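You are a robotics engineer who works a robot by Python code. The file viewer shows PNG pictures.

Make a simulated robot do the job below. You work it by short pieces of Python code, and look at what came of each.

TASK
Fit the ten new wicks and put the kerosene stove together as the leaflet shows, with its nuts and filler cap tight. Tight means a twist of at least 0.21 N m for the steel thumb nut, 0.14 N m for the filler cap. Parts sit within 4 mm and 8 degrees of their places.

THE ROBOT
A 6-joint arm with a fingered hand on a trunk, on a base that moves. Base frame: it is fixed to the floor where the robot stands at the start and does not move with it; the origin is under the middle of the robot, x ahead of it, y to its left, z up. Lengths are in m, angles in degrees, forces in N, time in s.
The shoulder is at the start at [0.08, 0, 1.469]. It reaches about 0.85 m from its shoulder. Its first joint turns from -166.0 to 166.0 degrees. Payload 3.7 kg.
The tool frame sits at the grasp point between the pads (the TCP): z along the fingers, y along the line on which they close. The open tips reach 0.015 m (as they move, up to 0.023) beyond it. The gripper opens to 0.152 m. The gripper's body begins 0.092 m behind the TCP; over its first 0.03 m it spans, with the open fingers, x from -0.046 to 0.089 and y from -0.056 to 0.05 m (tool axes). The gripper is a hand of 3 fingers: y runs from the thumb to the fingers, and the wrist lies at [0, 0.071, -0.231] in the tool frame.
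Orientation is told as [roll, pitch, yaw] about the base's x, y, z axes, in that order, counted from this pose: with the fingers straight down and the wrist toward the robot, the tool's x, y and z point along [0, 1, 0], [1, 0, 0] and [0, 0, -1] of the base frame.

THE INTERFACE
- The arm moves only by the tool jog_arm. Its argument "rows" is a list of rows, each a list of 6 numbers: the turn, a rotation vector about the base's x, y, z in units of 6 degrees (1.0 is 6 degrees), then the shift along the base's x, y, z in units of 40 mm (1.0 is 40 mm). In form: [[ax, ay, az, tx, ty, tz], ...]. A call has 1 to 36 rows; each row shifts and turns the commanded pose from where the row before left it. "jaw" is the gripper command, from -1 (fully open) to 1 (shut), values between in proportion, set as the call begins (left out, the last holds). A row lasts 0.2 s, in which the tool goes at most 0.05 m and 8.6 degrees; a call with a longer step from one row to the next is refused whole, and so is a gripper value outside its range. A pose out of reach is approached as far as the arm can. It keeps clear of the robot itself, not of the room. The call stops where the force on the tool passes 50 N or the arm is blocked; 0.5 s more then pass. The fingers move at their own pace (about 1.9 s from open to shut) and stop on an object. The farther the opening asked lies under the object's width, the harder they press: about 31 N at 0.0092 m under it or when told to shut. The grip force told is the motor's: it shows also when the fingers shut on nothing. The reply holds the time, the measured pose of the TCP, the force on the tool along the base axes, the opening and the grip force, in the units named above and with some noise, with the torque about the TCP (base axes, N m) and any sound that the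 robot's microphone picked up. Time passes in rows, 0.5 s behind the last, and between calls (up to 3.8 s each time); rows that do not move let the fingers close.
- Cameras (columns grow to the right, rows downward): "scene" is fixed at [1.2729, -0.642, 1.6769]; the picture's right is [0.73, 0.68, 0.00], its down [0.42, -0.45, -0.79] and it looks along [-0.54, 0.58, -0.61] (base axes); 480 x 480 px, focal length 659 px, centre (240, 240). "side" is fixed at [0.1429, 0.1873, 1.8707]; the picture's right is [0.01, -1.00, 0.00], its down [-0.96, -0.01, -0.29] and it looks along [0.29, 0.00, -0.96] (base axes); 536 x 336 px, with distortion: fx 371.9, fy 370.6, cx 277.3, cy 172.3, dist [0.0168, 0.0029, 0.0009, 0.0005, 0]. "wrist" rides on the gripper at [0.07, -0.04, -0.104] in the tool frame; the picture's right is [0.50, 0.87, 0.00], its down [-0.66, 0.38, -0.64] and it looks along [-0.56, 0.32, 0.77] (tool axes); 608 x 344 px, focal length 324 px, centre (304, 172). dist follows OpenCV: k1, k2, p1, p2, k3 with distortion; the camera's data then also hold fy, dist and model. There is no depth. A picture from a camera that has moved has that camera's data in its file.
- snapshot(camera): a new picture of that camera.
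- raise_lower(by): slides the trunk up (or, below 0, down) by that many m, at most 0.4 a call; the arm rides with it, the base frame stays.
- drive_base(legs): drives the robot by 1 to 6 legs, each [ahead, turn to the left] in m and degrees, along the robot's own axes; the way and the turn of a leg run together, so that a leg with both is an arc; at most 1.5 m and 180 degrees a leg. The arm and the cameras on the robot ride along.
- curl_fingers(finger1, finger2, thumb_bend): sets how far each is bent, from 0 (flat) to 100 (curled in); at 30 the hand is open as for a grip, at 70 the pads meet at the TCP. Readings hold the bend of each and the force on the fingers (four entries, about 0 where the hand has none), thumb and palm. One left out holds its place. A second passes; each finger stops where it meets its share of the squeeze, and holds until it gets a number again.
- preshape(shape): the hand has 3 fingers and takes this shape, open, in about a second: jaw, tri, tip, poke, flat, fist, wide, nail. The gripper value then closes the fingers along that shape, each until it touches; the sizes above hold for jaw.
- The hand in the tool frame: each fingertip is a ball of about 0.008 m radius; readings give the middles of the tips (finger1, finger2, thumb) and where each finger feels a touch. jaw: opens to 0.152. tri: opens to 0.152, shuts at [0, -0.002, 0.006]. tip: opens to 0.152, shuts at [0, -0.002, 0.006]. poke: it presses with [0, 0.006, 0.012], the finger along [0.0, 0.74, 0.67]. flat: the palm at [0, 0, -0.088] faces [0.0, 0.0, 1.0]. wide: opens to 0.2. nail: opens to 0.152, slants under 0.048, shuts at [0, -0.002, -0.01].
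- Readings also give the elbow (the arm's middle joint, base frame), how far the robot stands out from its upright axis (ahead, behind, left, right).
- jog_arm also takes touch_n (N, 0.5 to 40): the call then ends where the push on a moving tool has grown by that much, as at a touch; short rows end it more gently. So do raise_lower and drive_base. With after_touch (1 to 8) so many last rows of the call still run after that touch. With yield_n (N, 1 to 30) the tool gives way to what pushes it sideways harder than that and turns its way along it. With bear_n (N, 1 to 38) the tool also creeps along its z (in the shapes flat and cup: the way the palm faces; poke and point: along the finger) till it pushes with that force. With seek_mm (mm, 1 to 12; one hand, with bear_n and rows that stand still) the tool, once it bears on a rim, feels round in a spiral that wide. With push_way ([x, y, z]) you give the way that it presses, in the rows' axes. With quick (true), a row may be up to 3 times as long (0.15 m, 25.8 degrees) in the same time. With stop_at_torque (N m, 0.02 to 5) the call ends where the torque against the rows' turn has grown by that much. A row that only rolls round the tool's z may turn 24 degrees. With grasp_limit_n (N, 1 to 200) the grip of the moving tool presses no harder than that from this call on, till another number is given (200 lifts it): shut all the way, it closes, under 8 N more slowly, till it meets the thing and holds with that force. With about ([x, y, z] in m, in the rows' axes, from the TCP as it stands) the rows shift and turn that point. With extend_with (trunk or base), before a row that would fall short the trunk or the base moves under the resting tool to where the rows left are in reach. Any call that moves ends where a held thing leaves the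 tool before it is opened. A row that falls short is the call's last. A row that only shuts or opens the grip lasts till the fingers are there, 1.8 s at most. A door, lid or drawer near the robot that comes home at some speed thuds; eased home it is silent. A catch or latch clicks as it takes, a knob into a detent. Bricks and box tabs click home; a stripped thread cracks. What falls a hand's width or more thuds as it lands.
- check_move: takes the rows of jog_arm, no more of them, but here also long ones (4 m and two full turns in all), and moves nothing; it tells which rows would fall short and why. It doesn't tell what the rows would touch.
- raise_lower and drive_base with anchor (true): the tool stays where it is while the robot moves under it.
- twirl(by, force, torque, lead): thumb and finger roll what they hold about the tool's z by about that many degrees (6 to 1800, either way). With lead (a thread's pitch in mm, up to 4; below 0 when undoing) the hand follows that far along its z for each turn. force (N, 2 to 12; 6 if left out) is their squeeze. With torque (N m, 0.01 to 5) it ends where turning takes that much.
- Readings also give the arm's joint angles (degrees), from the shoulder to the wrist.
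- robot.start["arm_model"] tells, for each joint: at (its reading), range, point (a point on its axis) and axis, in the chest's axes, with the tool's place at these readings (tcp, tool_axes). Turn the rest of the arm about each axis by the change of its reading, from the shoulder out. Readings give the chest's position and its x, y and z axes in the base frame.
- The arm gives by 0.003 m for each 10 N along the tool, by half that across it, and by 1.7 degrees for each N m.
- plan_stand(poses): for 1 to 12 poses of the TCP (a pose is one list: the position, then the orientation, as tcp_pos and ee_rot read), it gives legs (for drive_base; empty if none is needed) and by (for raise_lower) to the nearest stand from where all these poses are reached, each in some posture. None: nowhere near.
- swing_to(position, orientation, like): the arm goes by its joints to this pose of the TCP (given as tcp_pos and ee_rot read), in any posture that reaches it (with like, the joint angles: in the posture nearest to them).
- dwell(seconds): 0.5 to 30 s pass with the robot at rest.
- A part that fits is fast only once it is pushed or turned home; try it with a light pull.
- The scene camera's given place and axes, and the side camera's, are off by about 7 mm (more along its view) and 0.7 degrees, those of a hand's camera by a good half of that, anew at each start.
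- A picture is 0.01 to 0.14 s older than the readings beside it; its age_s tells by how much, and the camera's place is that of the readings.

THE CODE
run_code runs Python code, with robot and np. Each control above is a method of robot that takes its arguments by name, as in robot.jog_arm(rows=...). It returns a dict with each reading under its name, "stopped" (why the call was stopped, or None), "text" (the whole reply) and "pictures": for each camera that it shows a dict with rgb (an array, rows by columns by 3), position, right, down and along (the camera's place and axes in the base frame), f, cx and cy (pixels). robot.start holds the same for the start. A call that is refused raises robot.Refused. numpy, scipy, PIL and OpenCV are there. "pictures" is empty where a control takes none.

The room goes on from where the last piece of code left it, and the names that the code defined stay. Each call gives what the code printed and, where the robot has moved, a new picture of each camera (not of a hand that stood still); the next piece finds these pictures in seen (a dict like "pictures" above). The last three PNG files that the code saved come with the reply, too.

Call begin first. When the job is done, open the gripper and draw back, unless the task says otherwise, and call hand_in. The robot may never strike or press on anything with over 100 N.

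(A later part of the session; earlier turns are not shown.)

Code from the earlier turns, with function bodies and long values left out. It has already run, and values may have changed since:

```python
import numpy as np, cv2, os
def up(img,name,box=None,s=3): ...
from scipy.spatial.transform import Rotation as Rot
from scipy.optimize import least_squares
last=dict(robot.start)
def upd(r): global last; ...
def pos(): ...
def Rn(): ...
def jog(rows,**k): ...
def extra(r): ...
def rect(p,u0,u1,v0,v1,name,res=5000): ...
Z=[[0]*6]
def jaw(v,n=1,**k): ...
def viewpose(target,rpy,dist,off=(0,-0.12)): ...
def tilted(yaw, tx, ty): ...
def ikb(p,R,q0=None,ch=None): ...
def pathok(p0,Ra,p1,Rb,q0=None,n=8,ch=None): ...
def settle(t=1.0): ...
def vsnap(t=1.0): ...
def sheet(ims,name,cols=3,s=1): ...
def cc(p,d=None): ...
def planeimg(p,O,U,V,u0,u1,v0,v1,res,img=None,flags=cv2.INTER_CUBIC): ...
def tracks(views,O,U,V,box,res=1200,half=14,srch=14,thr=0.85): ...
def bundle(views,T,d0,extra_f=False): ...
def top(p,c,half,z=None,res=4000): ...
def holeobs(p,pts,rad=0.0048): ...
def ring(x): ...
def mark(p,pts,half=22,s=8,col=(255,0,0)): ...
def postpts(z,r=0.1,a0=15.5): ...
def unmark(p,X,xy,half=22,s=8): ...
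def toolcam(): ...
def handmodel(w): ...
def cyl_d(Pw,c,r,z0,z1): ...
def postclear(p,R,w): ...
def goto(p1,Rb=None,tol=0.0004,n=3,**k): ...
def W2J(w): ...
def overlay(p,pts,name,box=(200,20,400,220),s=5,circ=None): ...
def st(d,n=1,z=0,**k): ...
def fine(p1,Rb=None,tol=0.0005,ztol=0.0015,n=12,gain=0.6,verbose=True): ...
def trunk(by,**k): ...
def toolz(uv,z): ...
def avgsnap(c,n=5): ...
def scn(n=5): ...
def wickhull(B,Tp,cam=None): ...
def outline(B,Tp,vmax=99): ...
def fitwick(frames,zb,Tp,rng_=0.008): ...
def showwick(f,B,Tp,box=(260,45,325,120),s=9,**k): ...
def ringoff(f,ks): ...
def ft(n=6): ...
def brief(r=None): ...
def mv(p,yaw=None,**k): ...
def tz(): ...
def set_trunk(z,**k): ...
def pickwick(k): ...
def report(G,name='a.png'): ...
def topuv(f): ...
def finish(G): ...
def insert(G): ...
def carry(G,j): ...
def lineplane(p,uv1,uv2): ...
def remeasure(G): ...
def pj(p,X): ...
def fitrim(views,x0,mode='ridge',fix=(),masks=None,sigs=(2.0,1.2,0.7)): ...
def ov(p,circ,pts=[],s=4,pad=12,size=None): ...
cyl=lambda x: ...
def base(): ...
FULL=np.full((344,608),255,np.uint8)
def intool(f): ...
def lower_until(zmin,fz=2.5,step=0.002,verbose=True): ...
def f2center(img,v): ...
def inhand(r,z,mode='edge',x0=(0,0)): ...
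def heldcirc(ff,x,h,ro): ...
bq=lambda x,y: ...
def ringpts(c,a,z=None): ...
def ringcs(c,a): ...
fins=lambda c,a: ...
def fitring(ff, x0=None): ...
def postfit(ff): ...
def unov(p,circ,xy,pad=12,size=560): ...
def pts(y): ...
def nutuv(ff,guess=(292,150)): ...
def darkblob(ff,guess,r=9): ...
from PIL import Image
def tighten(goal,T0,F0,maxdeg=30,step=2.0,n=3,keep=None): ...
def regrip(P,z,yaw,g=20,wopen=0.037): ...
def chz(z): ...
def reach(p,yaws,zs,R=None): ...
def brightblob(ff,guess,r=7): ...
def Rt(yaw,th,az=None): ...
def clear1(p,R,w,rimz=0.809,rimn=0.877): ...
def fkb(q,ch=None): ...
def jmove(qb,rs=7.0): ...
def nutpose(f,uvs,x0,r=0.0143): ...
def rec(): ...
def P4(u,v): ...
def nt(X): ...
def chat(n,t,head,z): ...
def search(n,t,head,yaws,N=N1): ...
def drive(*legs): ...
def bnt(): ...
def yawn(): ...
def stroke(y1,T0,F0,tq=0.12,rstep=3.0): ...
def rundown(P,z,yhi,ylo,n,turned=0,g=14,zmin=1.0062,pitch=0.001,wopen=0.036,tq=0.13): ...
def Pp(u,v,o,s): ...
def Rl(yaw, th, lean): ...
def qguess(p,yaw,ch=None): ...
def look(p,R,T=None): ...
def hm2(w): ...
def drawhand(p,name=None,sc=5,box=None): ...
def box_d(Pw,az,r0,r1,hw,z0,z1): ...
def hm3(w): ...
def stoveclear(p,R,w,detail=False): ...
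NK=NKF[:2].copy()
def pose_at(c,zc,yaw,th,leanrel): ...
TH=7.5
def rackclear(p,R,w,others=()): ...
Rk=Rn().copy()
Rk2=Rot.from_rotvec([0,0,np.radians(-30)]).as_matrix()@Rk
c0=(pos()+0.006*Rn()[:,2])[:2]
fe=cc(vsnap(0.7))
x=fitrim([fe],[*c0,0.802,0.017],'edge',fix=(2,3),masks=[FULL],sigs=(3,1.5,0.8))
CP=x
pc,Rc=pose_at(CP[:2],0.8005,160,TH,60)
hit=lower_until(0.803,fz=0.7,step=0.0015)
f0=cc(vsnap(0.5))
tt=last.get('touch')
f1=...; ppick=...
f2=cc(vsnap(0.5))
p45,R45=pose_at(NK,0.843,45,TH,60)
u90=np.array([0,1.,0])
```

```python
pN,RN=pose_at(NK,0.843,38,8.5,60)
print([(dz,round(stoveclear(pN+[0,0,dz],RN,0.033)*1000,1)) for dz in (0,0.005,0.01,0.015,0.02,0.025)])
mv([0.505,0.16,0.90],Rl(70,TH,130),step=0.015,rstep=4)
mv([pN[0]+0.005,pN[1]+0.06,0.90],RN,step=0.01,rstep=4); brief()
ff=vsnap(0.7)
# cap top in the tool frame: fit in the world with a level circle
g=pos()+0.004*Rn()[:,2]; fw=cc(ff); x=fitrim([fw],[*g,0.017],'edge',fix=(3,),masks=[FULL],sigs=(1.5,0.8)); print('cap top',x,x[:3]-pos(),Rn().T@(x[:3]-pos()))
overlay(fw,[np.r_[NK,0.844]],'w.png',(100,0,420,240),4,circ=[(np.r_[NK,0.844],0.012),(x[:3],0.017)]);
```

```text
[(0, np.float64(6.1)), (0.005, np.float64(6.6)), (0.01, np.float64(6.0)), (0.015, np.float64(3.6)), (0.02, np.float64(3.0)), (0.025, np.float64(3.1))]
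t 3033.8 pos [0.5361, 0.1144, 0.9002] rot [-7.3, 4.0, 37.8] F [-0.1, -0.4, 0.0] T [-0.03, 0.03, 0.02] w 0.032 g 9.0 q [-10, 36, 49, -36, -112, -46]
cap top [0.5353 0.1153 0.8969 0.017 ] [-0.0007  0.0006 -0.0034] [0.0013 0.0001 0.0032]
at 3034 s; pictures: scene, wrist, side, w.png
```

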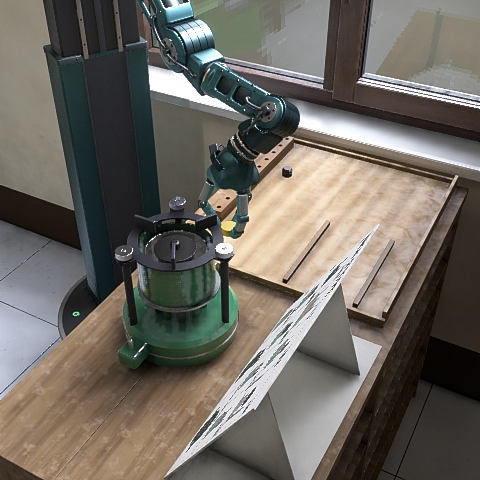

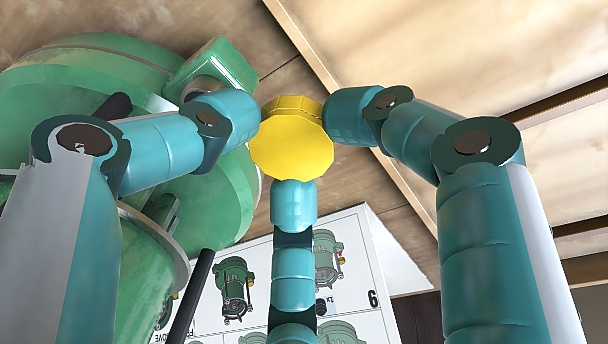

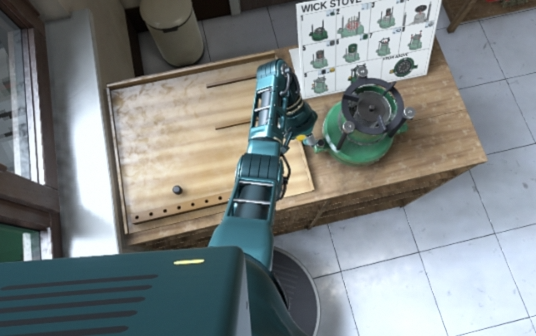

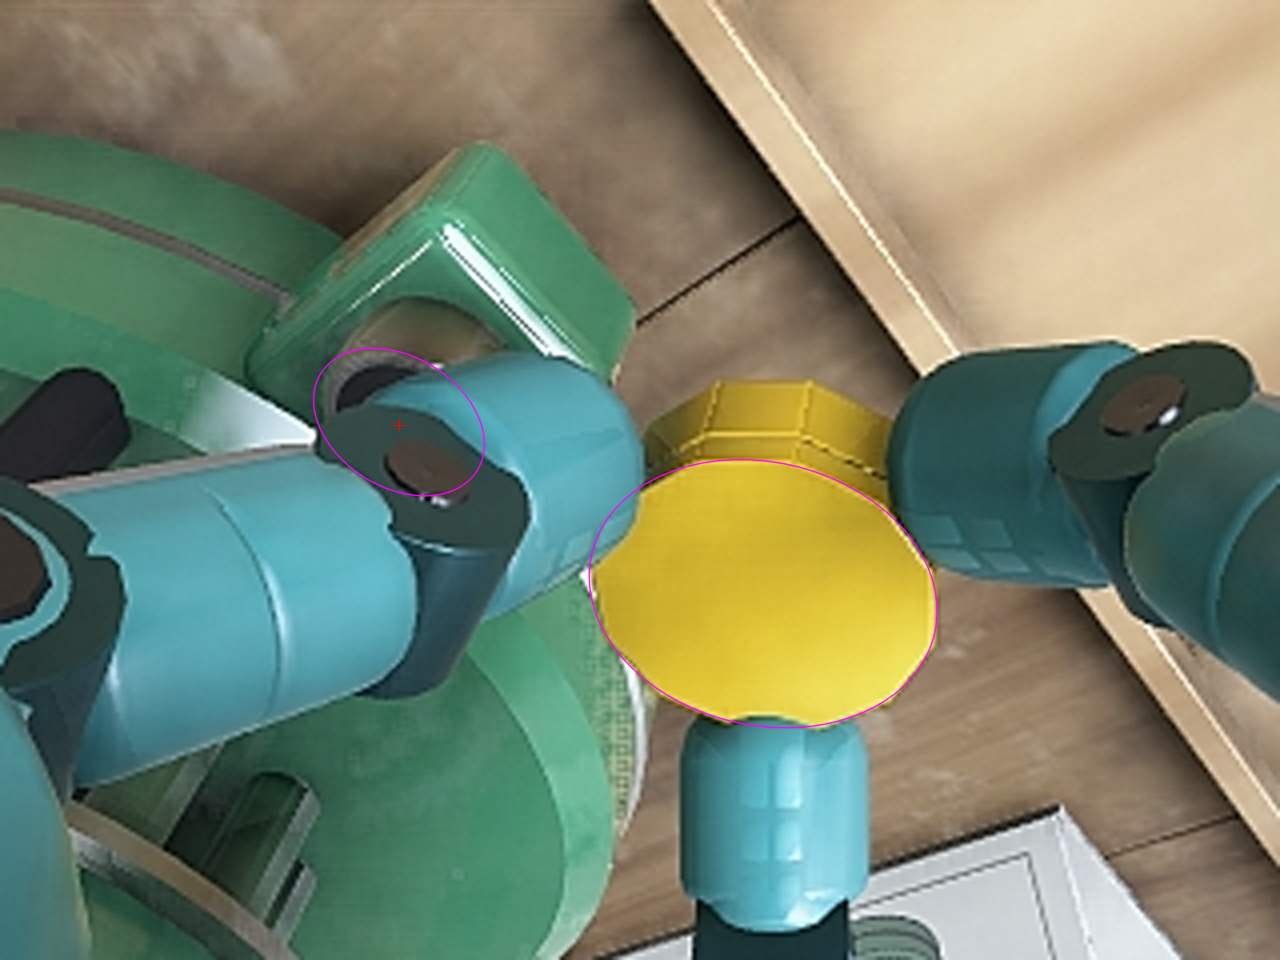

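```python
print([(dz,[round(stoveclear(pN+[0,dy,dz],RN,0.033)*1000,1) for dy in (0,0.005)]) for dz in (0.02,0.03,0.04,0.05)])
def creep(p1,R=None,step=0.004,fmax=2.5):
    R=Rn() if R is None else R; settle(0.6); F0=np.array(last['mean force']); p0=pos(); n=int(np.ceil(np.linalg.norm(p1-p0)/step))
    for i in range(1,n+1):
        t=p0+(p1-p0)*i/n; rv=np.degrees(Rot.from_matrix(R@Rn().T).as_rotvec())*0.5
        r=jog([np.r_[rv/6,(t-pos())/0.04]]+Z*2); F=np.array(last['mean force'])-F0
        if r['stopped'] or np.linalg.norm(F)>fmax: print('contact',pos(),F,last['torque'],last.get('touch')); return False
    return True
trunk(-0.012)
mv([pN[0]+0.002,pN[1]+0.03,0.888],RN,step=0.008)
ok=creep(np.array([pN[0],pN[1]+0.002,0.888]),RN); brief(); print(ok,tz())
fw=cc(vsnap(0.8))
overlay(fw,[np.r_[NK,0.844]],'w.png',(200,20,400,220),5,circ=[(np.r_[NK,0.844],0.0097),(np.r_[NK,0.829],0.012)]);
up(scn(4)['rgb'],'s.png',(130,120,290,280),6)
```

```text
[(0.02, [np.float64(3.0), np.float64(7.6)]), (0.03, [np.float64(1.6), np.float64(6.0)]), (0.04, [np.float64(2.1), np.float64(6.3)]), (0.05, [np.float64(5.4), np.float64(10.3)])]
t 3045.2 pos [0.5297, 0.0554, 0.8888] rot [-7.3, 4.1, 37.6] F [-0.09, -0.12, -0.12] T [-0.02, 0.01, 0.0] w 0.0321 g 9.0 q [-4, 37, 47, -39, -107, -51]
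True 1.4245
at 3046 s; pictures: scene, wrist, side, w.png, s.png
```

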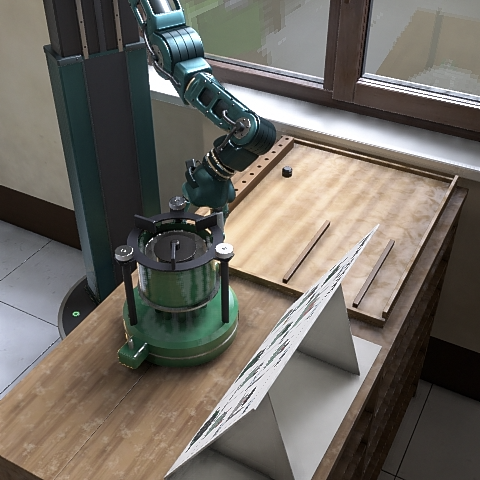

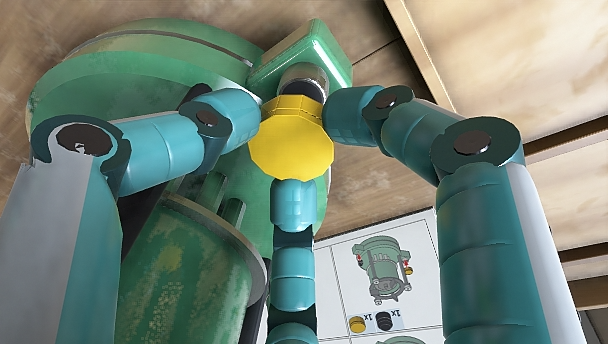

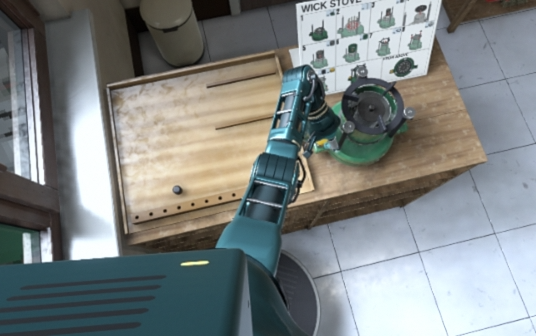

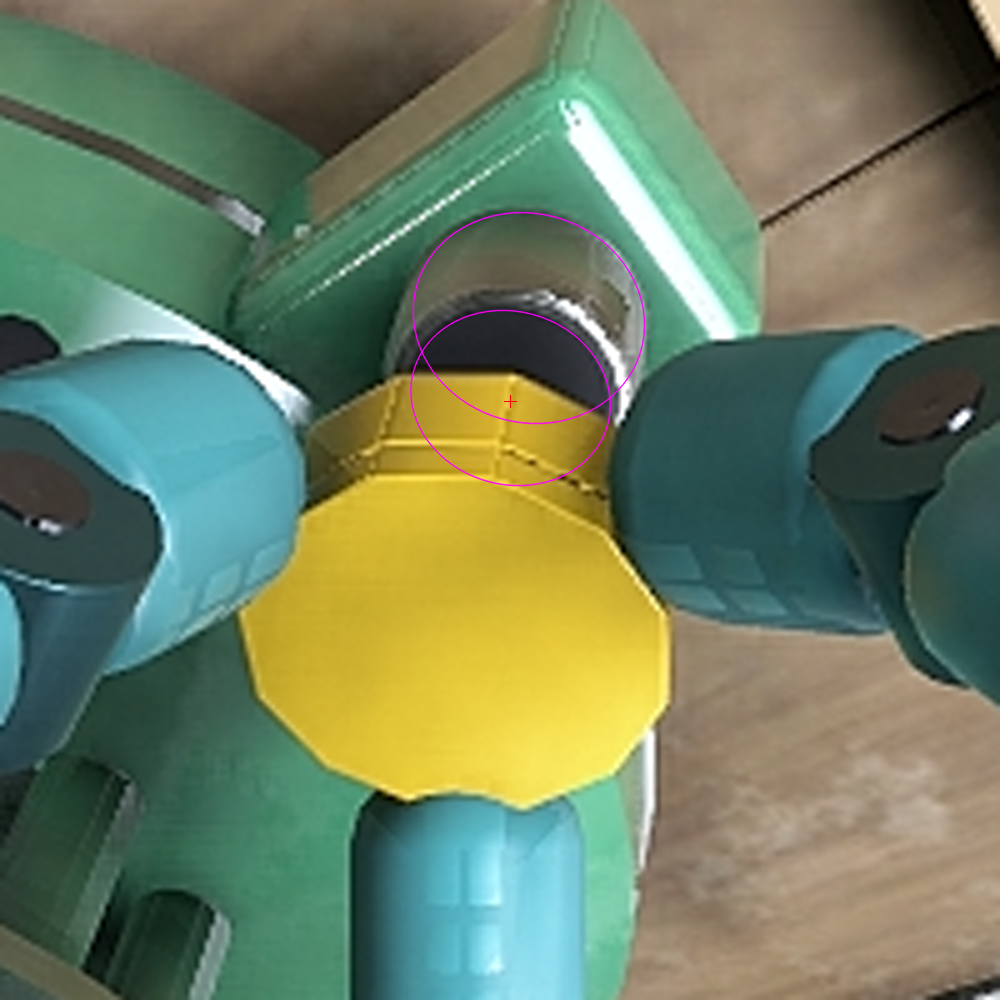

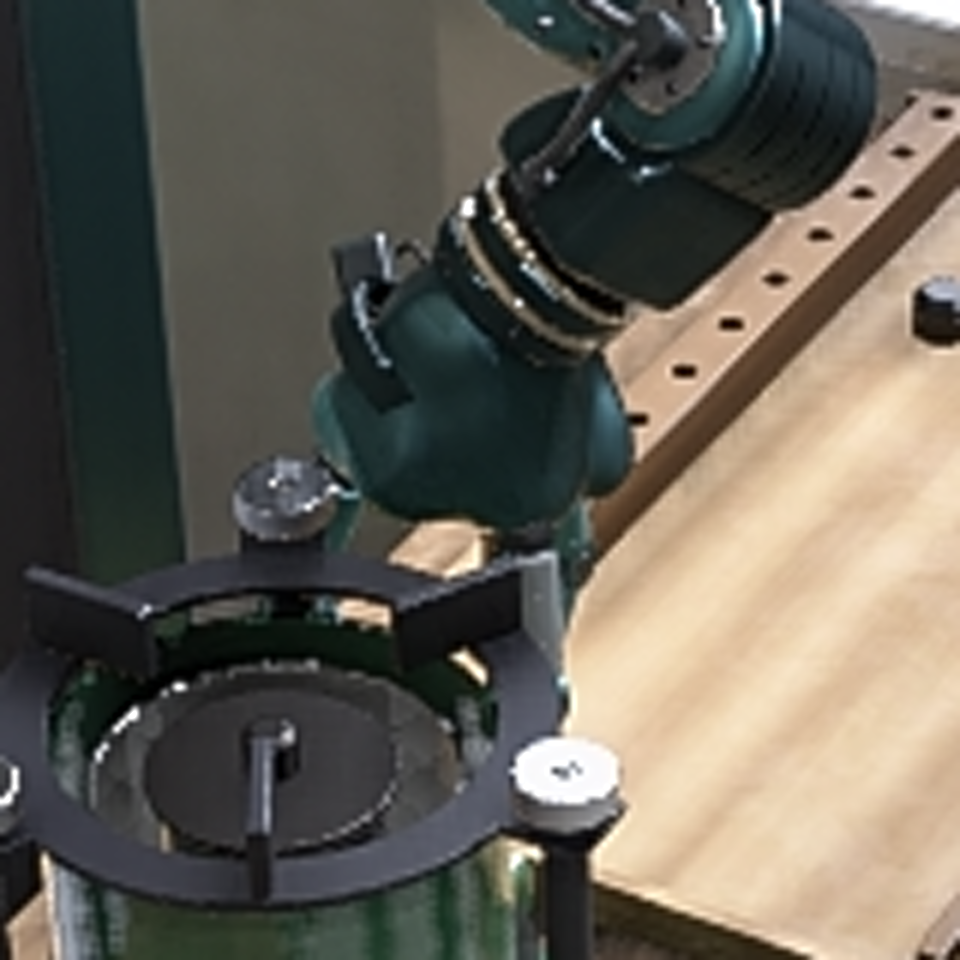

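```python
tv=np.array([Pp(u,v,(200,20),5) for u,v in [(372,477),(497,478),(612,528),(667,620),(668,692),(618,772),(525,808),(405,800)]+[(258,695),(240,610)]]); ti=np.array([0,1,2,3,4,5,6,7,9,10])
bv=np.array([Pp(u,v,(200,20),5) for u,v in [(400,374),(515,374)]]); bi=np.array([0,1])
def prism(x,r,h):
    R=(Rot.from_rotvec([x[3],x[4],0])*Rot.from_rotvec([0,0,x[5]])).as_matrix()
    f=lambda i,z:x[:3]+np.c_[r*np.cos(-np.radians(30)*i),r*np.sin(-np.radians(30)*i),0*i+z]@R.T
    return f(ti,0),f(bi,-h),R
for r in (0.017,0.0175,0.018):
    s_=least_squares(lambda y:np.r_[(pj(fw,prism(y,r,y[6])[0])-tv).ravel(),(pj(fw,prism(y,r,y[6])[1])-bv).ravel()],np.r_[pos()-[0,0,0.003],0,0,np.radians(175),0.014],loss='soft_l1')
    y=s_.x; R=prism(y,r,y[6])[2]; b=y[:3]-y[6]*R[:,2]; print(r,'top',np.round(y[:3]-fw['tcp'],4),'axis',np.round(R[:,2],3),'h %.4f'%y[6],'bottom',np.round(b-fw['tcp'],4),'res',np.round(np.abs(s_.fun).max(),1))
T_=np.array(last['touch']); print(T_, last['fingertips'])
Tw=np.array(last['fingertips'])@Rn().T; s_=least_squares(lambda c:np.hypot(*(Tw[:,:2]-c[:2]).T)-c[2],[0,0,0.025]); print('tips circle',s_.x)
```

```text
0.017 top [-0.002  -0.     -0.0032] axis [0.012 0.031 0.999] h 0.0137 bottom [-0.0022 -0.0005 -0.0169] res 3.1
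0.0175 top [ 0.     -0.0014 -0.006 ] axis [0.012 0.031 0.999] h 0.0141 bottom [-0.0002 -0.0018 -0.0201] res 3.1
0.018 top [ 0.0021 -0.0027 -0.0087] axis [0.012 0.031 0.999] h 0.0145 bottom [ 0.0019 -0.0032 -0.0232] res 3.1
[[ 0.0145  0.0079  0.0047]
 [-0.0153  0.009   0.0051]
 [-0.0009 -0.0166  0.0054]] [[0.0194, 0.0098, 0.0063], [-0.0219, 0.012, 0.0056], [0.0002, -0.0229, 0.0063]]
tips circle [ 0.0014 -0.0023  0.0231]
at 3046 s; pictures: none, as the robot has not moved
```

```python
OFF=np.array([-0.0015,-0.0008]); tN=NK-OFF
fine([*tN,0.888],RN,tol=0.0005); print(last['contact_force'])
hit=lower_until(0.870,fz=1.5,step=0.005); 
fine([*tN,pos()[2]],RN,tol=0.0005)
fw=cc(vsnap(0.6)); i1=overlay(fw,[np.r_[NK,0.844]],None,(220,50,380,210),4,circ=[(np.r_[NK,0.844],0.012),(np.r_[NK,0.829],0.012)])
if not hit: hit=lower_until(0.848,fz=2.0,step=0.0015)
print(hit,last.get('touch'),last['finger forces'])
fw=cc(vsnap(0.6)); i2=overlay(fw,[np.r_[NK,0.844]],None,(220,50,380,210),4,circ=[(np.r_[NK,0.844],0.012),(np.r_[NK,0.829],0.012)])
sheet([i1,i2],'k.png',2)
```

```text
fine err [-0.2  0.2  0.2] it 7
[-1.1, 0.4, 0.4]
    [0.5325 0.0537 0.8832] [ 0.21 -0.19 -0.32] [0.02, -0.01, 0.01]
    [0.5322 0.054  0.8778] [ 0.25 -0.33 -0.17] [0.0, -0.03, 0.0]
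    [0.5315 0.0543 0.8726] [ 0.35 -0.25 -0.12] [-0.02, 0.0, -0.03]
    [0.532  0.0545 0.8674] [ 0.54 -0.25  0.11] [-0.02, 0.01, -0.02]
  fine err [-0.  -0.3 -0.2] it 6
    [0.5309 0.0553 0.8659] [ 0.12 -0.24  0.24] [-0.04, 0.0, 0.02]
    [0.5312 0.0549 0.8636] [ 0.03 -0.25  0.23] [-0.04, -0.02, -0.02]
    [0.5311 0.0542 0.8624] [ 0.19 -0.18  0.04] [-0.01, -0.02, -0.02]
    [0.5309 0.0551 0.8606] [-0.74  0.26  0.06] [0.0, 0.0, 0.0]
    [0.5301 0.0548 0.8598] [-0.3   0.25  0.09] [-0.02, 0.0, 0.02]
    [0.53   0.0552 0.8574] [-0.64  0.11  0.38] [0.01, -0.01, -0.02]
    [0.53   0.0553 0.8569] [-0.4  -0.02  2.53] [0.0, 0.03, 0.01]
True [[0.0144, 0.0087, 0.005], [-0.0159, 0.0075, 0.0043], [-0.0007, -0.0167, 0.0056]] [7.0, 9.5, 0.1, 0.1, 9.4, 0.1]
at 3077 s; pictures: scene, wrist, side, k.png
```

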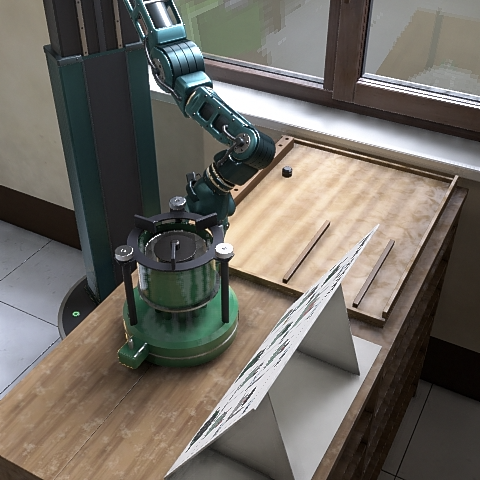

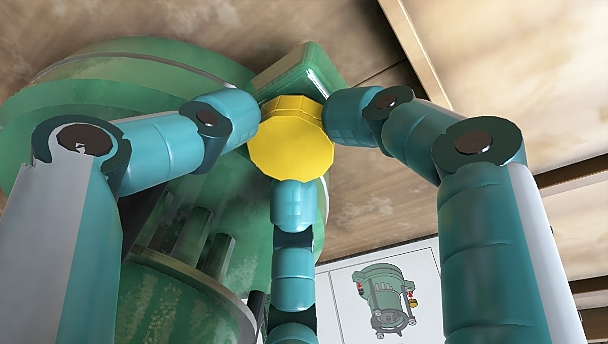

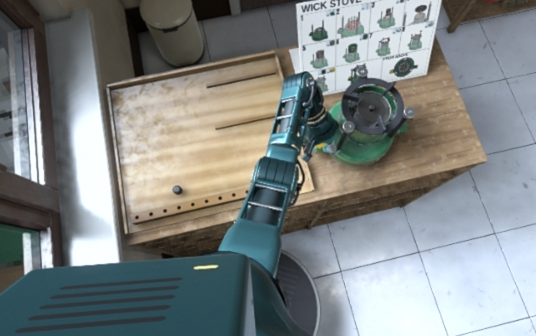

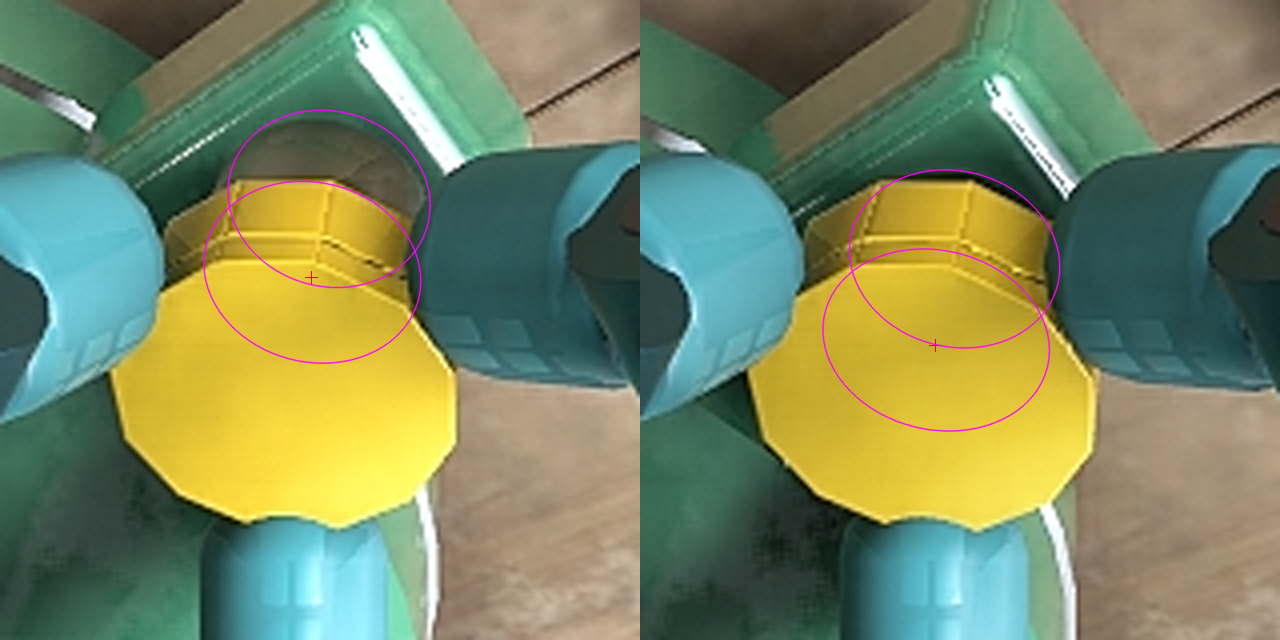

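```python
R7=Rl(38,7.0,98); rv=np.degrees(Rot.from_matrix(R7@Rn().T).as_rotvec()); print(rv)
jog([np.r_[rv/6/2,0,0,0]]*2+Z*2,about=[-0.001,0,-0.012]); brief()
F00,_=ft(2); p00=pos(); print(F00)
for d_ in ([1,0],[-1,0],[0,1],[0,-1]):
    d3=np.r_[d_,0]*0.002
    jog([np.r_[0,0,0,d3/0.04/2]]*2+Z*3); F=np.array(last['mean force']); print(d_,np.round((pos()-p00)*1000,1),np.round(F-F00,1))
    jog([np.r_[0,0,0,-d3/0.04/2]]*2+Z*2)
brief()
```

```text
[ 1.4029  0.1943 -0.0678]
t 3078.5 pos [0.5304, 0.0551, 0.8574] rot [-6.3, 3.6, 37.8] F [-1.1, -0.06, 2.65] T [-0.03, 0.02, 0.01] w 0.032 g 10.1 q [-3, 38, 45, -38, -106, -52]
[-0.89  -0.335  2.685]
[1, 0] [ 0.5 -0.1  0. ] [-2.1  1.   1.2]
[-1, 0] [-0.4  0.   0.2] [ 2.4  0.1 -0. ]
[0, 1] [ 0.4 -0.4  1.1] [ 0.1 -2.7  0.5]
[0, -1] [ 0.1 -1.3  0. ] [-1.2  2.3 -0.9]
t 3090.7 pos [0.5304, 0.0543, 0.8572] rot [-6.2, 3.5, 37.7] F [-1.37, -0.14, 2.53] T [-0.02, 0.0, -0.02] w 0.0321 g 10.0 q [-3, 38, 45, -38, -106, -52]
at 3091 s; pictures: scene, wrist, side
```

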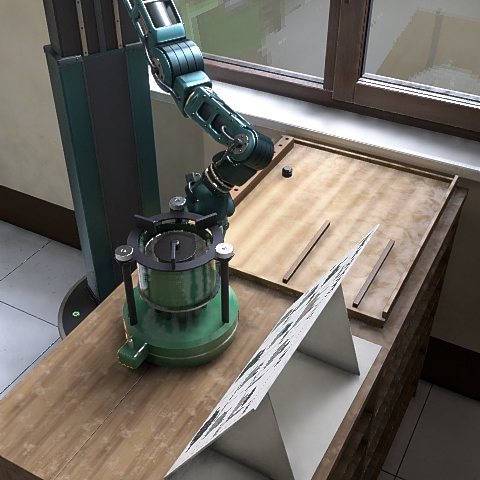

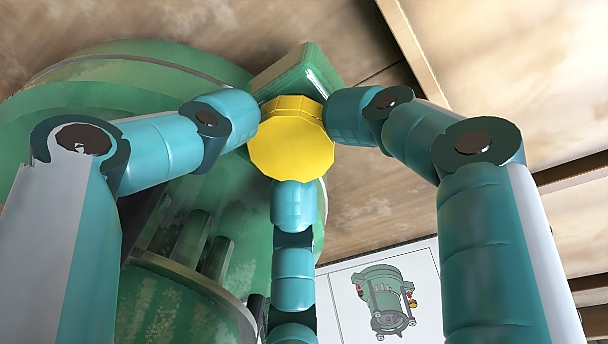

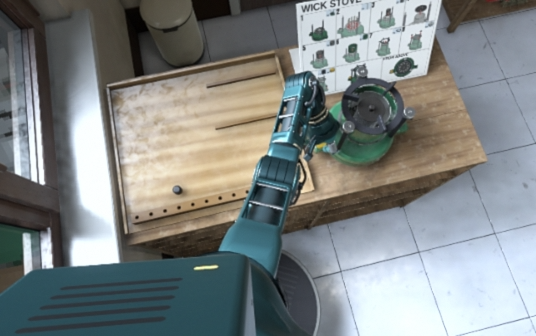

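```python
def yaw_of(R):
    # yaw of the tool once its lean is taken out
    z=R[:,2]; ax=np.cross(z,[0,0,-1.]); s=np.linalg.norm(ax); Q=Rot.from_rotvec(ax/s*np.arcsin(s)).as_matrix() if s>1e-6 else np.eye(3)
    y=(Q@R)[:,1]; return np.degrees(np.arctan2(y[1],y[0]))
def capturn(deg,step=2.5,dz=0.0,**k):
    n=int(np.ceil(abs(deg)/step)); ab=np.r_[NKc-pos()[:2],-0.008]
    return jog([[0,0,-deg/n/6,0,0,dz/n/0.04]]*n,about=[float(a) for a in ab],**k)
def captop(z0):
    fw=cc(vsnap(0.5)); x=fitrim([fw],[*NK,z0,0.017],'edge',fix=(3,),masks=[FULL],sigs=(1.5,0.8)); return fw,x
NKc=NK.copy()
r=capturn(13,stop_at_torque=0.12); print(r['stopped']); F,T=ft(3); brief(); print(yaw_of(Rn()),F,T)
fw,x=captop(0.854); print(x)
jog(Z*2,jaw=W2J(0.041)); settle(0.6); brief(); print(last.get('touch'))
fw2,x=captop(0.854); print(x)
sheet([f['rgb'][60:210,210:380] for f in (fw,fw2)],'k.png',2,4)
```

```text
None
t 3094.0 pos [0.5304, 0.0544, 0.8571] rot [-6.1, 3.7, 24.8] F [-0.49, 0.13, 1.28] T [-0.02, 0.0, 0.03] w 0.0319 g 9.8 q [-2, 44, 33, -32, -108, -38]
24.99721500549802 [-0.5067 -0.1667  1.42  ] [-0.0033  0.0067  0.02  ]
[0.5291 0.0535 0.8557 0.017 ]
t 3096.3 pos [0.5312, 0.0551, 0.8564] rot [-6.0, 3.6, 24.6] F [-0.21, 0.01, 0.24] T [0.01, 0.01, 0.0] w 0.0415 g 0.0 q [-2, 44, 33, -32, -108, -38]
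None
[0.5295 0.0539 0.8548 0.017 ]
at 3097 s; pictures: scene, wrist, side, k.png
```

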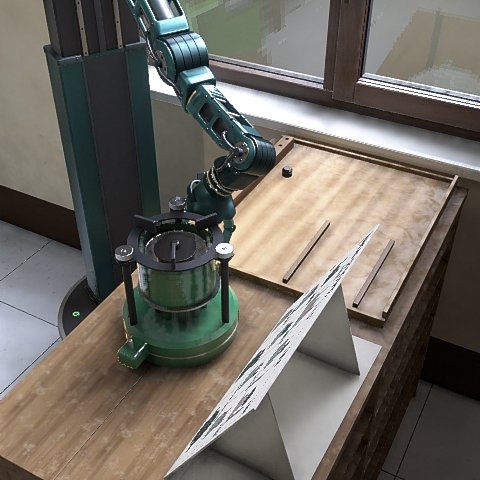

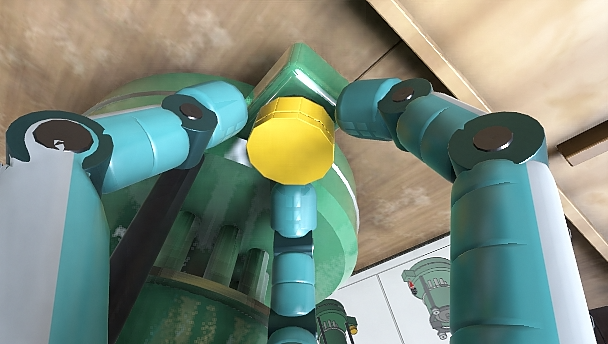

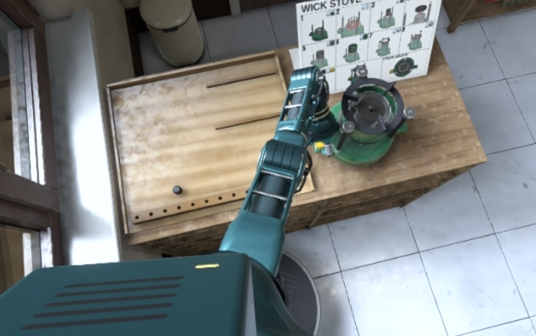

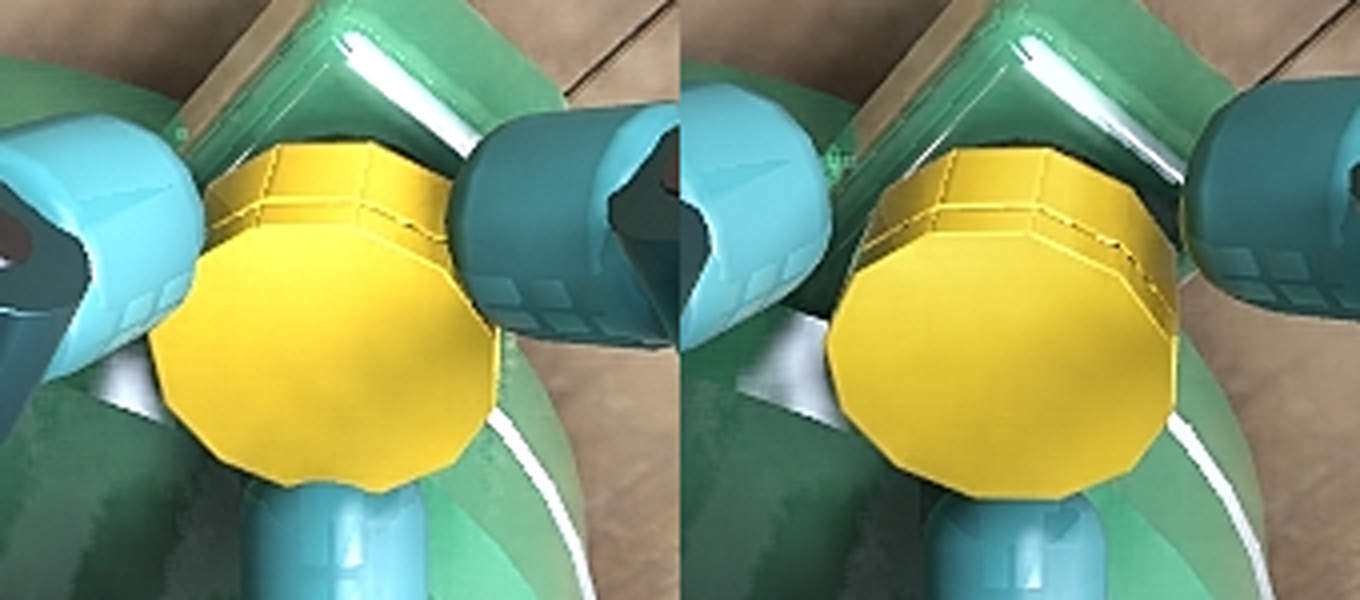

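```python
def capstrokes(n,ztop,turned,yhi=50,ylo=26,g=12,tq=0.10,pitch=0.003,press=0.0004,wopen=0.041):
    global NKc
    ims=[]; done=False
    for i in range(n):
        jog(Z*1,jaw=W2J(wopen))
        p,R=pose_at(NKc,ztop-0.0038,yhi,8.0,60)
        cl=min(stoveclear(*pose_at(NKc,ztop-0.0038,y,8.0,60),wopen) for y in (ylo,yhi))
        mv(p,R,rstep=4); fine(p,R,verbose=False,tol=0.0008,ztol=0.001,n=5)
        F0,T0=ft(1)
        if np.linalg.norm(F0)>1.5 or last.get('touch'): print('contact when open',F0,last.get('touch'),last['torque'])
        if np.linalg.norm(F0)>2.5: done=True; break
        jog(Z*3,jaw=1.0,grasp_limit_n=g); Fg=np.array(last.get('mean force',last['contact_force']))-F0; pg=pos(); y0=yaw_of(Rn())
        r=capturn(y0-ylo,dz=-(y0-ylo)/360*pitch-press,stop_at_torque=tq); stp=r['stopped']
        F,T=ft(2); F=F-F0; turned+=y0-yaw_of(Rn()); tc_=last.get('touch')
        fw,x=captop(ztop); ims.append(fw['rgb'][70:200,225:365])
        print('%d turned %d'%(i,turned),'cl %.1f'%(cl*1000),np.round(pg,4),np.round(Fg,1),'|',np.round(F,1),'Tz %.2f'%T[2],'w',last['gripper_width'],last['finger forces'],'top',np.round(x[:3],4),stp or '',*[l for l in extra(r) if not l.startswith(('touch:','mean force','stopped'))])
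        ztop=0.5*(ztop-(y0-ylo)/360*pitch)+0.5*(x[2]-0.0005)
        NKc=NKc+np.clip((0.5*Fg[:2]+0.5*F[:2])*0.0001,-0.0003,0.0003)
        if stp or T[2]>0.10 or np.linalg.norm(F)>8: done=True; break
    if ims: sheet(ims,'k.png',5,2)
    return ztop,turned,done
ztop,turned,done=capstrokes(5,0.8545,13); print(ztop,turned,done,NKc)
```

```text
0 turned 37 cl 2.8 [0.5306 0.054  0.8573] [ 0.3 -0.6  0.2] | [-0.2  0.2  0.2] Tz 0.04 w 0.0313 [6.7, 7.6, 0.0, 0.0, 6.8, 0.0] top [0.5313 0.0532 0.8545] 
1 turned 61 cl 2.8 [0.5303 0.0537 0.8557] [ 0.2 -0.   0.4] | [ 0.2 -0.1  0.3] Tz 0.02 w 0.032 [7.1, 7.4, 0.0, 0.0, 6.7, 0.1] top [0.5296 0.0527 0.8541] 
2 turned 84 cl 2.8 [0.5314 0.0534 0.857 ] [ 0.  -0.1  0.3] | [-0.1  0.3  0.7] Tz 0.03 w 0.0315 [10.1, 10.2, 0.0, 0.0, 11.7, 0.0] top [0.5293 0.053  0.8537] 
3 turned 108 cl 2.9 [0.5302 0.0525 0.8539] [-0.4 -0.2  0.3] | [0.6 0.6 0.2] Tz 0.01 w 0.0301 [11.8, 10.8, 0.1, 0.0, 11.2, 0.1] top [0.5293 0.053  0.8538] 
4 turned 132 cl 2.9 [0.5292 0.0546 0.8549] [-0.7  0.1  0.4] | [-0.1  0.2  1. ] Tz 0.06 w 0.0314 [6.9, 7.6, 0.0, 0.0, 7.3, 0.1] top [0.5293 0.0532 0.8537] 
0.8531434550694729 132.88371497161248 False [0.5301 0.0533]
at 3150 s; pictures: scene, wrist, side, k.png
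```

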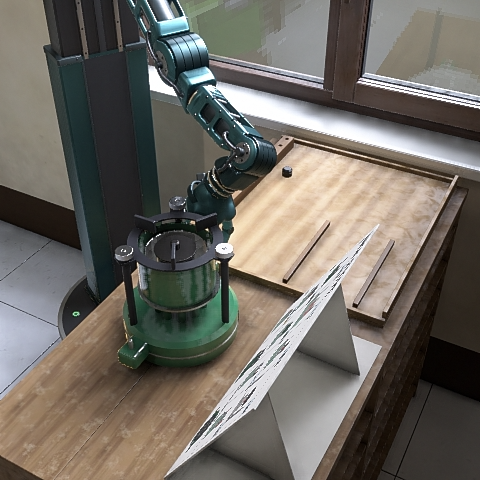

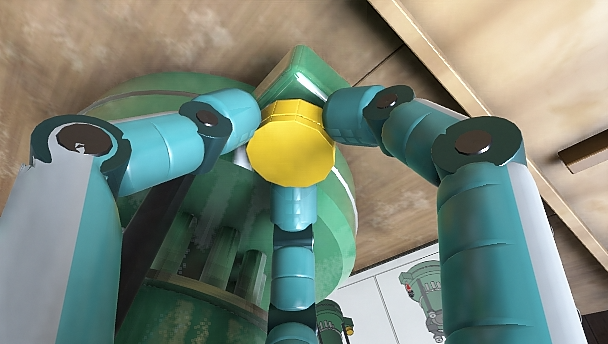

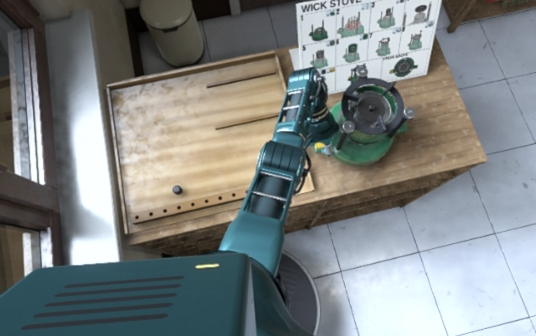

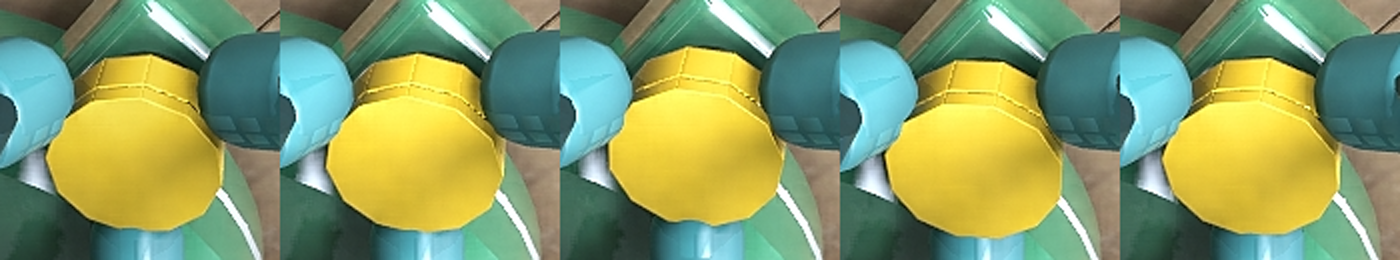

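```python
Fa,Ta=ft(2)
for i in range(4):
    trunk(0.001); F,T=ft(2); print(last['tcp_pos'],np.round(F-Fa,2))
    if F[2]<-2: break
trunk(-0.001*(i+1))
if F[2]<-1.5:
    ztop,turned,done=capstrokes(15,ztop,turned); print(ztop,turned,done,NKc)
```

```text
[0.5297, 0.055, 0.8549] [-0.01 -0.02 -0.14]
[0.5297, 0.0549, 0.8551] [ 0.23 -0.01 -1.31]
[0.5299, 0.0543, 0.8552] [ 0.    0.96 -3.73]
0 turned 156 cl 2.9 [0.5297 0.0538 0.8532] [-0.2 -0.2  0.5] | [1.7 1.6 0.6] Tz 0.03 w 0.0317 [11.1, 11.8, 0.0, 0.0, 8.9, 0.0] top [0.5287 0.0528 0.8553] 
1 turned 179 cl 2.9 [0.5294 0.054  0.8556] [-0.3 -0.2  0.5] | [-0.3 -0.   0.7] Tz -0.01 w 0.0307 [6.9, 8.4, 0.0, 0.1, 7.7, 0.0] top [0.5307 0.0533 0.8537] 
2 turned 204 cl 2.9 [0.5298 0.0544 0.8544] [ 0.  -0.5  0.4] | [1.8 2.2 0.1] Tz 0.02 w 0.032 [11.4, 10.0, 0.0, 0.1, 9.5, 0.0] top [0.5288 0.0529 0.8536] 
3 turned 227 cl 3.1 [0.5306 0.0542 0.8533] [-0.3 -0.2  0.2] | [ 0.1 -0.1  0.4] Tz 0.02 w 0.033 [10.5, 10.4, 0.1, 0.0, 10.2, 0.0] top [0.5284 0.0541 0.8529] 
4 turned 251 cl 3.1 [0.5303 0.0542 0.854 ] [ 0.4 -0.2 -0.2] | [ 0.1 -0.2  0.1] Tz 0.05 w 0.0333 [9.7, 9.5, 0.1, 0.0, 9.0, 0.0] top [0.5304 0.053  0.8527] 
5 turned 275 cl 3.2 [0.5297 0.0546 0.8541] [0.3 0.1 0. ] | [0.4 0.  0.4] Tz 0.04 w 0.0336 [7.1, 7.0, 0.0, 0.0, 6.3, 0.1] top [0.5297 0.0529 0.8533] 
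6 turned 298 cl 3.2 [0.5294 0.0549 0.8541] [0.6 0.1 0. ] | [1.  0.8 0. ] Tz 0.02 w 0.0311 [10.9, 11.2, 0.0, 0.1, 10.0, 0.0] top [0.5305 0.0537 0.852 ] 
7 turned 322 cl 3.3 [0.5303 0.0533 0.853 ] [-0.5 -0.4 -0.4] | [1.2 1.6 0.3] Tz 0.04 w 0.0317 [11.1, 10.3, 0.0, 0.0, 9.4, 0.0] top [0.5297 0.0532 0.852 ] 
8 turned 346 cl 3.5 [0.529  0.0552 0.8531] [ 0.1 -0.   0.1] | [-1.9 -1.3 -0.2] Tz 0.04 w 0.0332 [10.2, 10.1, 0.1, 0.0, 10.5, 0.0] top [0.5305 0.0538 0.8517] 
9 turned 370 cl 3.4 [0.529  0.0548 0.8526] [-0.1  0.2  0.1] | [0.7 0.3 0.2] Tz 0.04 w 0.0326 [7.1, 8.1, 0.0, 0.0, 5.5, 0.1] top [0.5291 0.0534 0.8508] 
10 turned 394 cl 3.7 [0.5304 0.0537 0.852 ] [ 0.4  0.2 -0.2] | [ 3.1  1.2 -0.3] Tz 0.04 w 0.032 [10.3, 10.2, 0.0, 0.0, 8.8, 0.1] top [0.5296 0.0536 0.8517] 
11 turned 418 cl 3.7 [0.5306 0.0557 0.8524] [ 0.5 -0.   0.4] | [ 0.   0.6 -0. ] Tz 0.03 w 0.0316 [11.3, 10.6, 0.1, 0.0, 9.2, 0.0] top [0.5284 0.0527 0.8523] 
12 turned 442 cl 3.6 [0.5301 0.0541 0.8531] [ 0.1 -0.6 -0.2] | [ 1.8 -1.7 -0.3] Tz 0.04 w 0.0296 [10.9, 12.4, 0.0, 0.0, 10.1, 0.0] top [0.5293 0.0539 0.8531] 
13 turned 465 cl 3.4 [0.5298 0.0543 0.8533] [-0.6 -0.6 -0.4] | [-0.2  0.4 -0.6] Tz 0.05 w 0.0313 [10.6, 12.0, 0.1, 0.0, 11.1, 0.1] top [0.5294 0.0525 0.8522] 
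14 turned 489 cl 3.4 [0.5312 0.054  0.8526] [-0.1 -0.4  0.5] | [ 0.6 -0.3  0.6] Tz 0.02 w 0.0302 [7.7, 7.3, 0.0, 0.0, 7.4, 0.0] top [0.5302 0.052  0.8509] 
0.8509254614263411 489.10966623547637 False [0.5306 0.0534]
at 3318 s; pictures: scene, wrist, side, k.png
```

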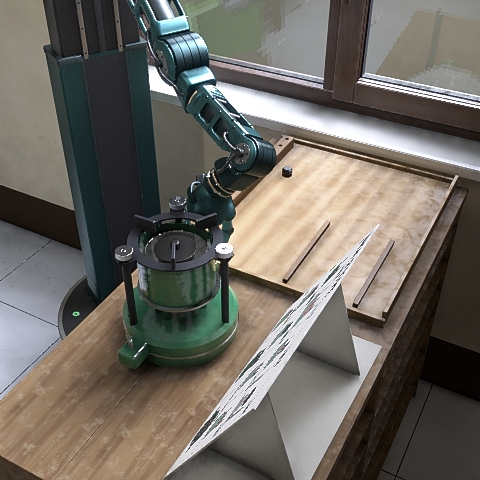

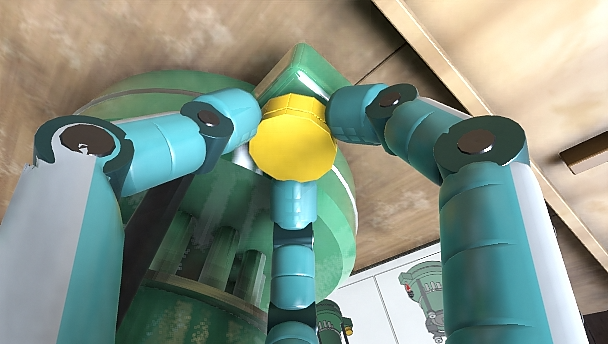

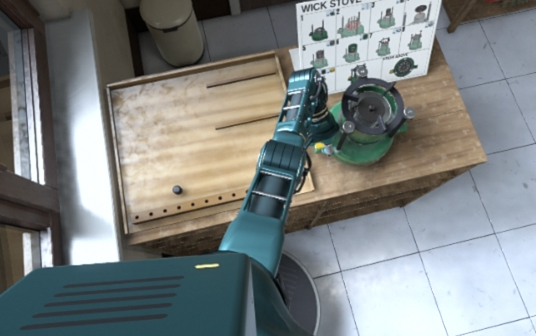

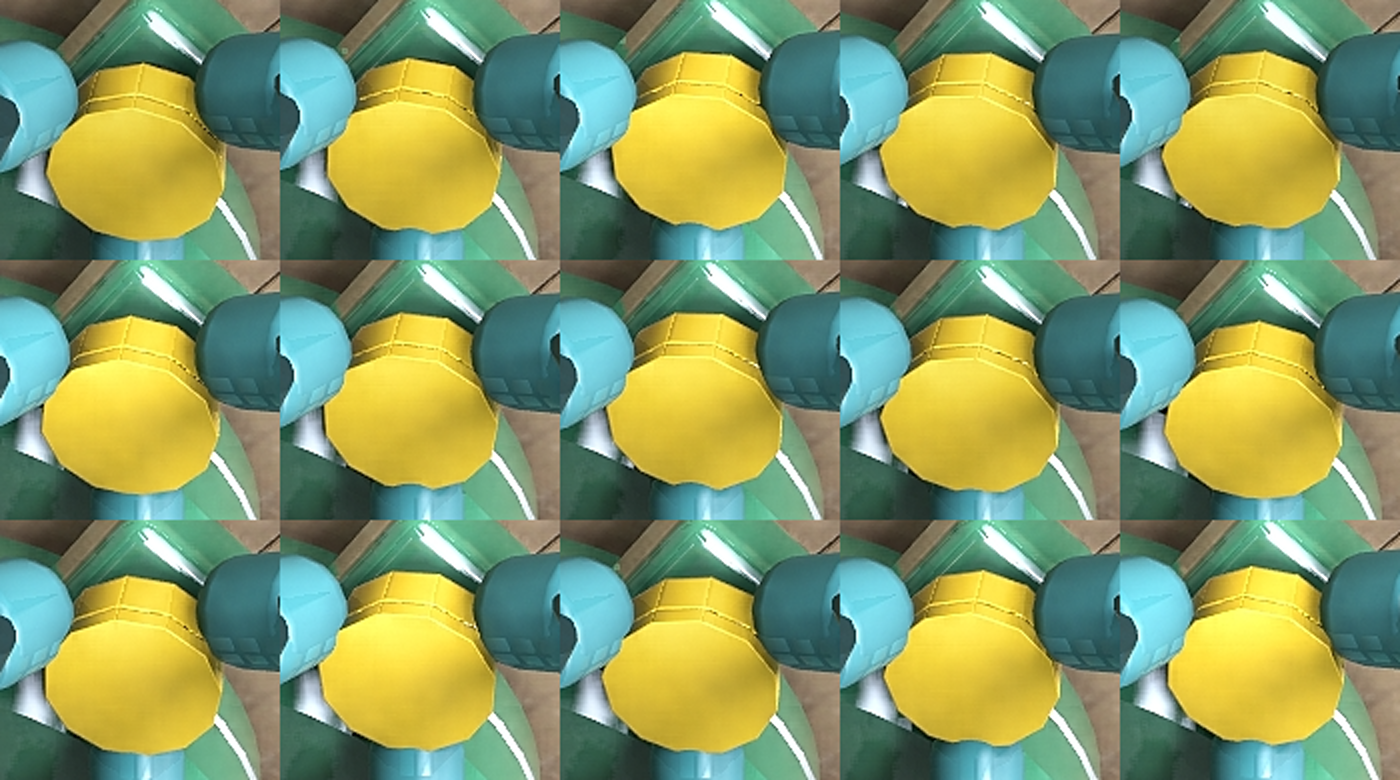

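```python
ztop,turned,done=capstrokes(20,ztop,turned,pitch=0.002,press=0.0002); print(ztop,turned,done,NKc)
```

```text
0 turned 513 cl 3.6 [0.5293 0.0543 0.8522] [-0.3 -0.1  0.2] | [0.4 0.3 0.4] Tz 0.03 w 0.0297 [7.5, 7.9, 0.0, 0.1, 8.1, 0.1] top [0.5301 0.0518 0.85  ] 
1 turned 535 cl 3.8 [0.529  0.0541 0.8516] [-0.1 -1.1 -0.4] | [-1.6 -2.  -0.6] Tz 0.03 w 0.0301 [9.8, 10.9, 0.1, 0.0, 11.1, 0.0] top [0.5296 0.053  0.8504] 
2 turned 559 cl 3.8 [0.5304 0.0542 0.8515] [ 0.2 -0.3 -0.1] | [ 0.4  0.2 -0.1] Tz 0.03 w 0.0325 [10.0, 9.8, 0.0, 0.0, 9.2, 0.1] top [0.5303 0.052  0.8512] 
3 turned 582 cl 3.6 [0.5309 0.0555 0.8518] [-0.2  0.3 -0.3] | [-0.3  0.4 -0.3] Tz 0.04 w 0.032 [7.1, 6.4, 0.0, 0.0, 6.5, 0.1] top [0.5307 0.0517 0.8502] 
4 turned 605 cl 3.8 [0.5296 0.0545 0.8512] [ 0.5 -0.3 -0.3] | [ 0.1  0.2 -0.6] Tz 0.03 w 0.0303 [7.7, 8.2, 0.1, 0.0, 7.5, 0.1] top [0.5306 0.0532 0.8498] 
5 turned 629 cl 3.7 [0.5292 0.0535 0.8517] [ 0.3 -0.1  0. ] | [ 1.6 -1.4 -0.2] Tz 0.03 w 0.0299 [10.6, 12.2, 0.0, 0.0, 10.5, 0.0] top [0.5289 0.0538 0.8501] 
6 turned 653 cl 3.6 [0.5305 0.0543 0.8513] [ 0.3 -0.4  0.3] | [-0.  -0.3  0.3] Tz 0.03 w 0.0317 [7.2, 7.8, 0.0, 0.0, 6.8, 0.0] top [0.5298 0.0528 0.8505] 
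7 turned 677 cl 3.8 [0.5299 0.054  0.8514] [ 0.8 -0.5 -0.1] | [ 2.7 -2.4 -0.4] Tz 0.04 w 0.0323 [9.2, 11.1, 0.0, 0.0, 9.1, 0.0] top [0.5288 0.0534 0.8496] 
8 turned 701 cl 3.4 [0.5304 0.0537 0.8508] [ 0.5 -0.1  0.6] | [ 0.5  0.4 -1.9] Tz 0.04 w 0.0328 [9.6, 8.4, 0.1, 0.0, 8.9, 0.1] top [0.53   0.0528 0.8498] 
9 turned 724 cl 3.3 [0.5307 0.0525 0.8505] [-0.5  0.3  0.2] | [-0.5 -0.2 -0.2] Tz 0.12 w 0.031 [11.6, 9.7, 0.0, 0.0, 9.6, 0.0] top [0.5297 0.0528 0.8494] 
0.8490172023751873 724.7865671438681 True [0.5309 0.0531]
at 3423 s; pictures: scene, wrist, side, k.png
```

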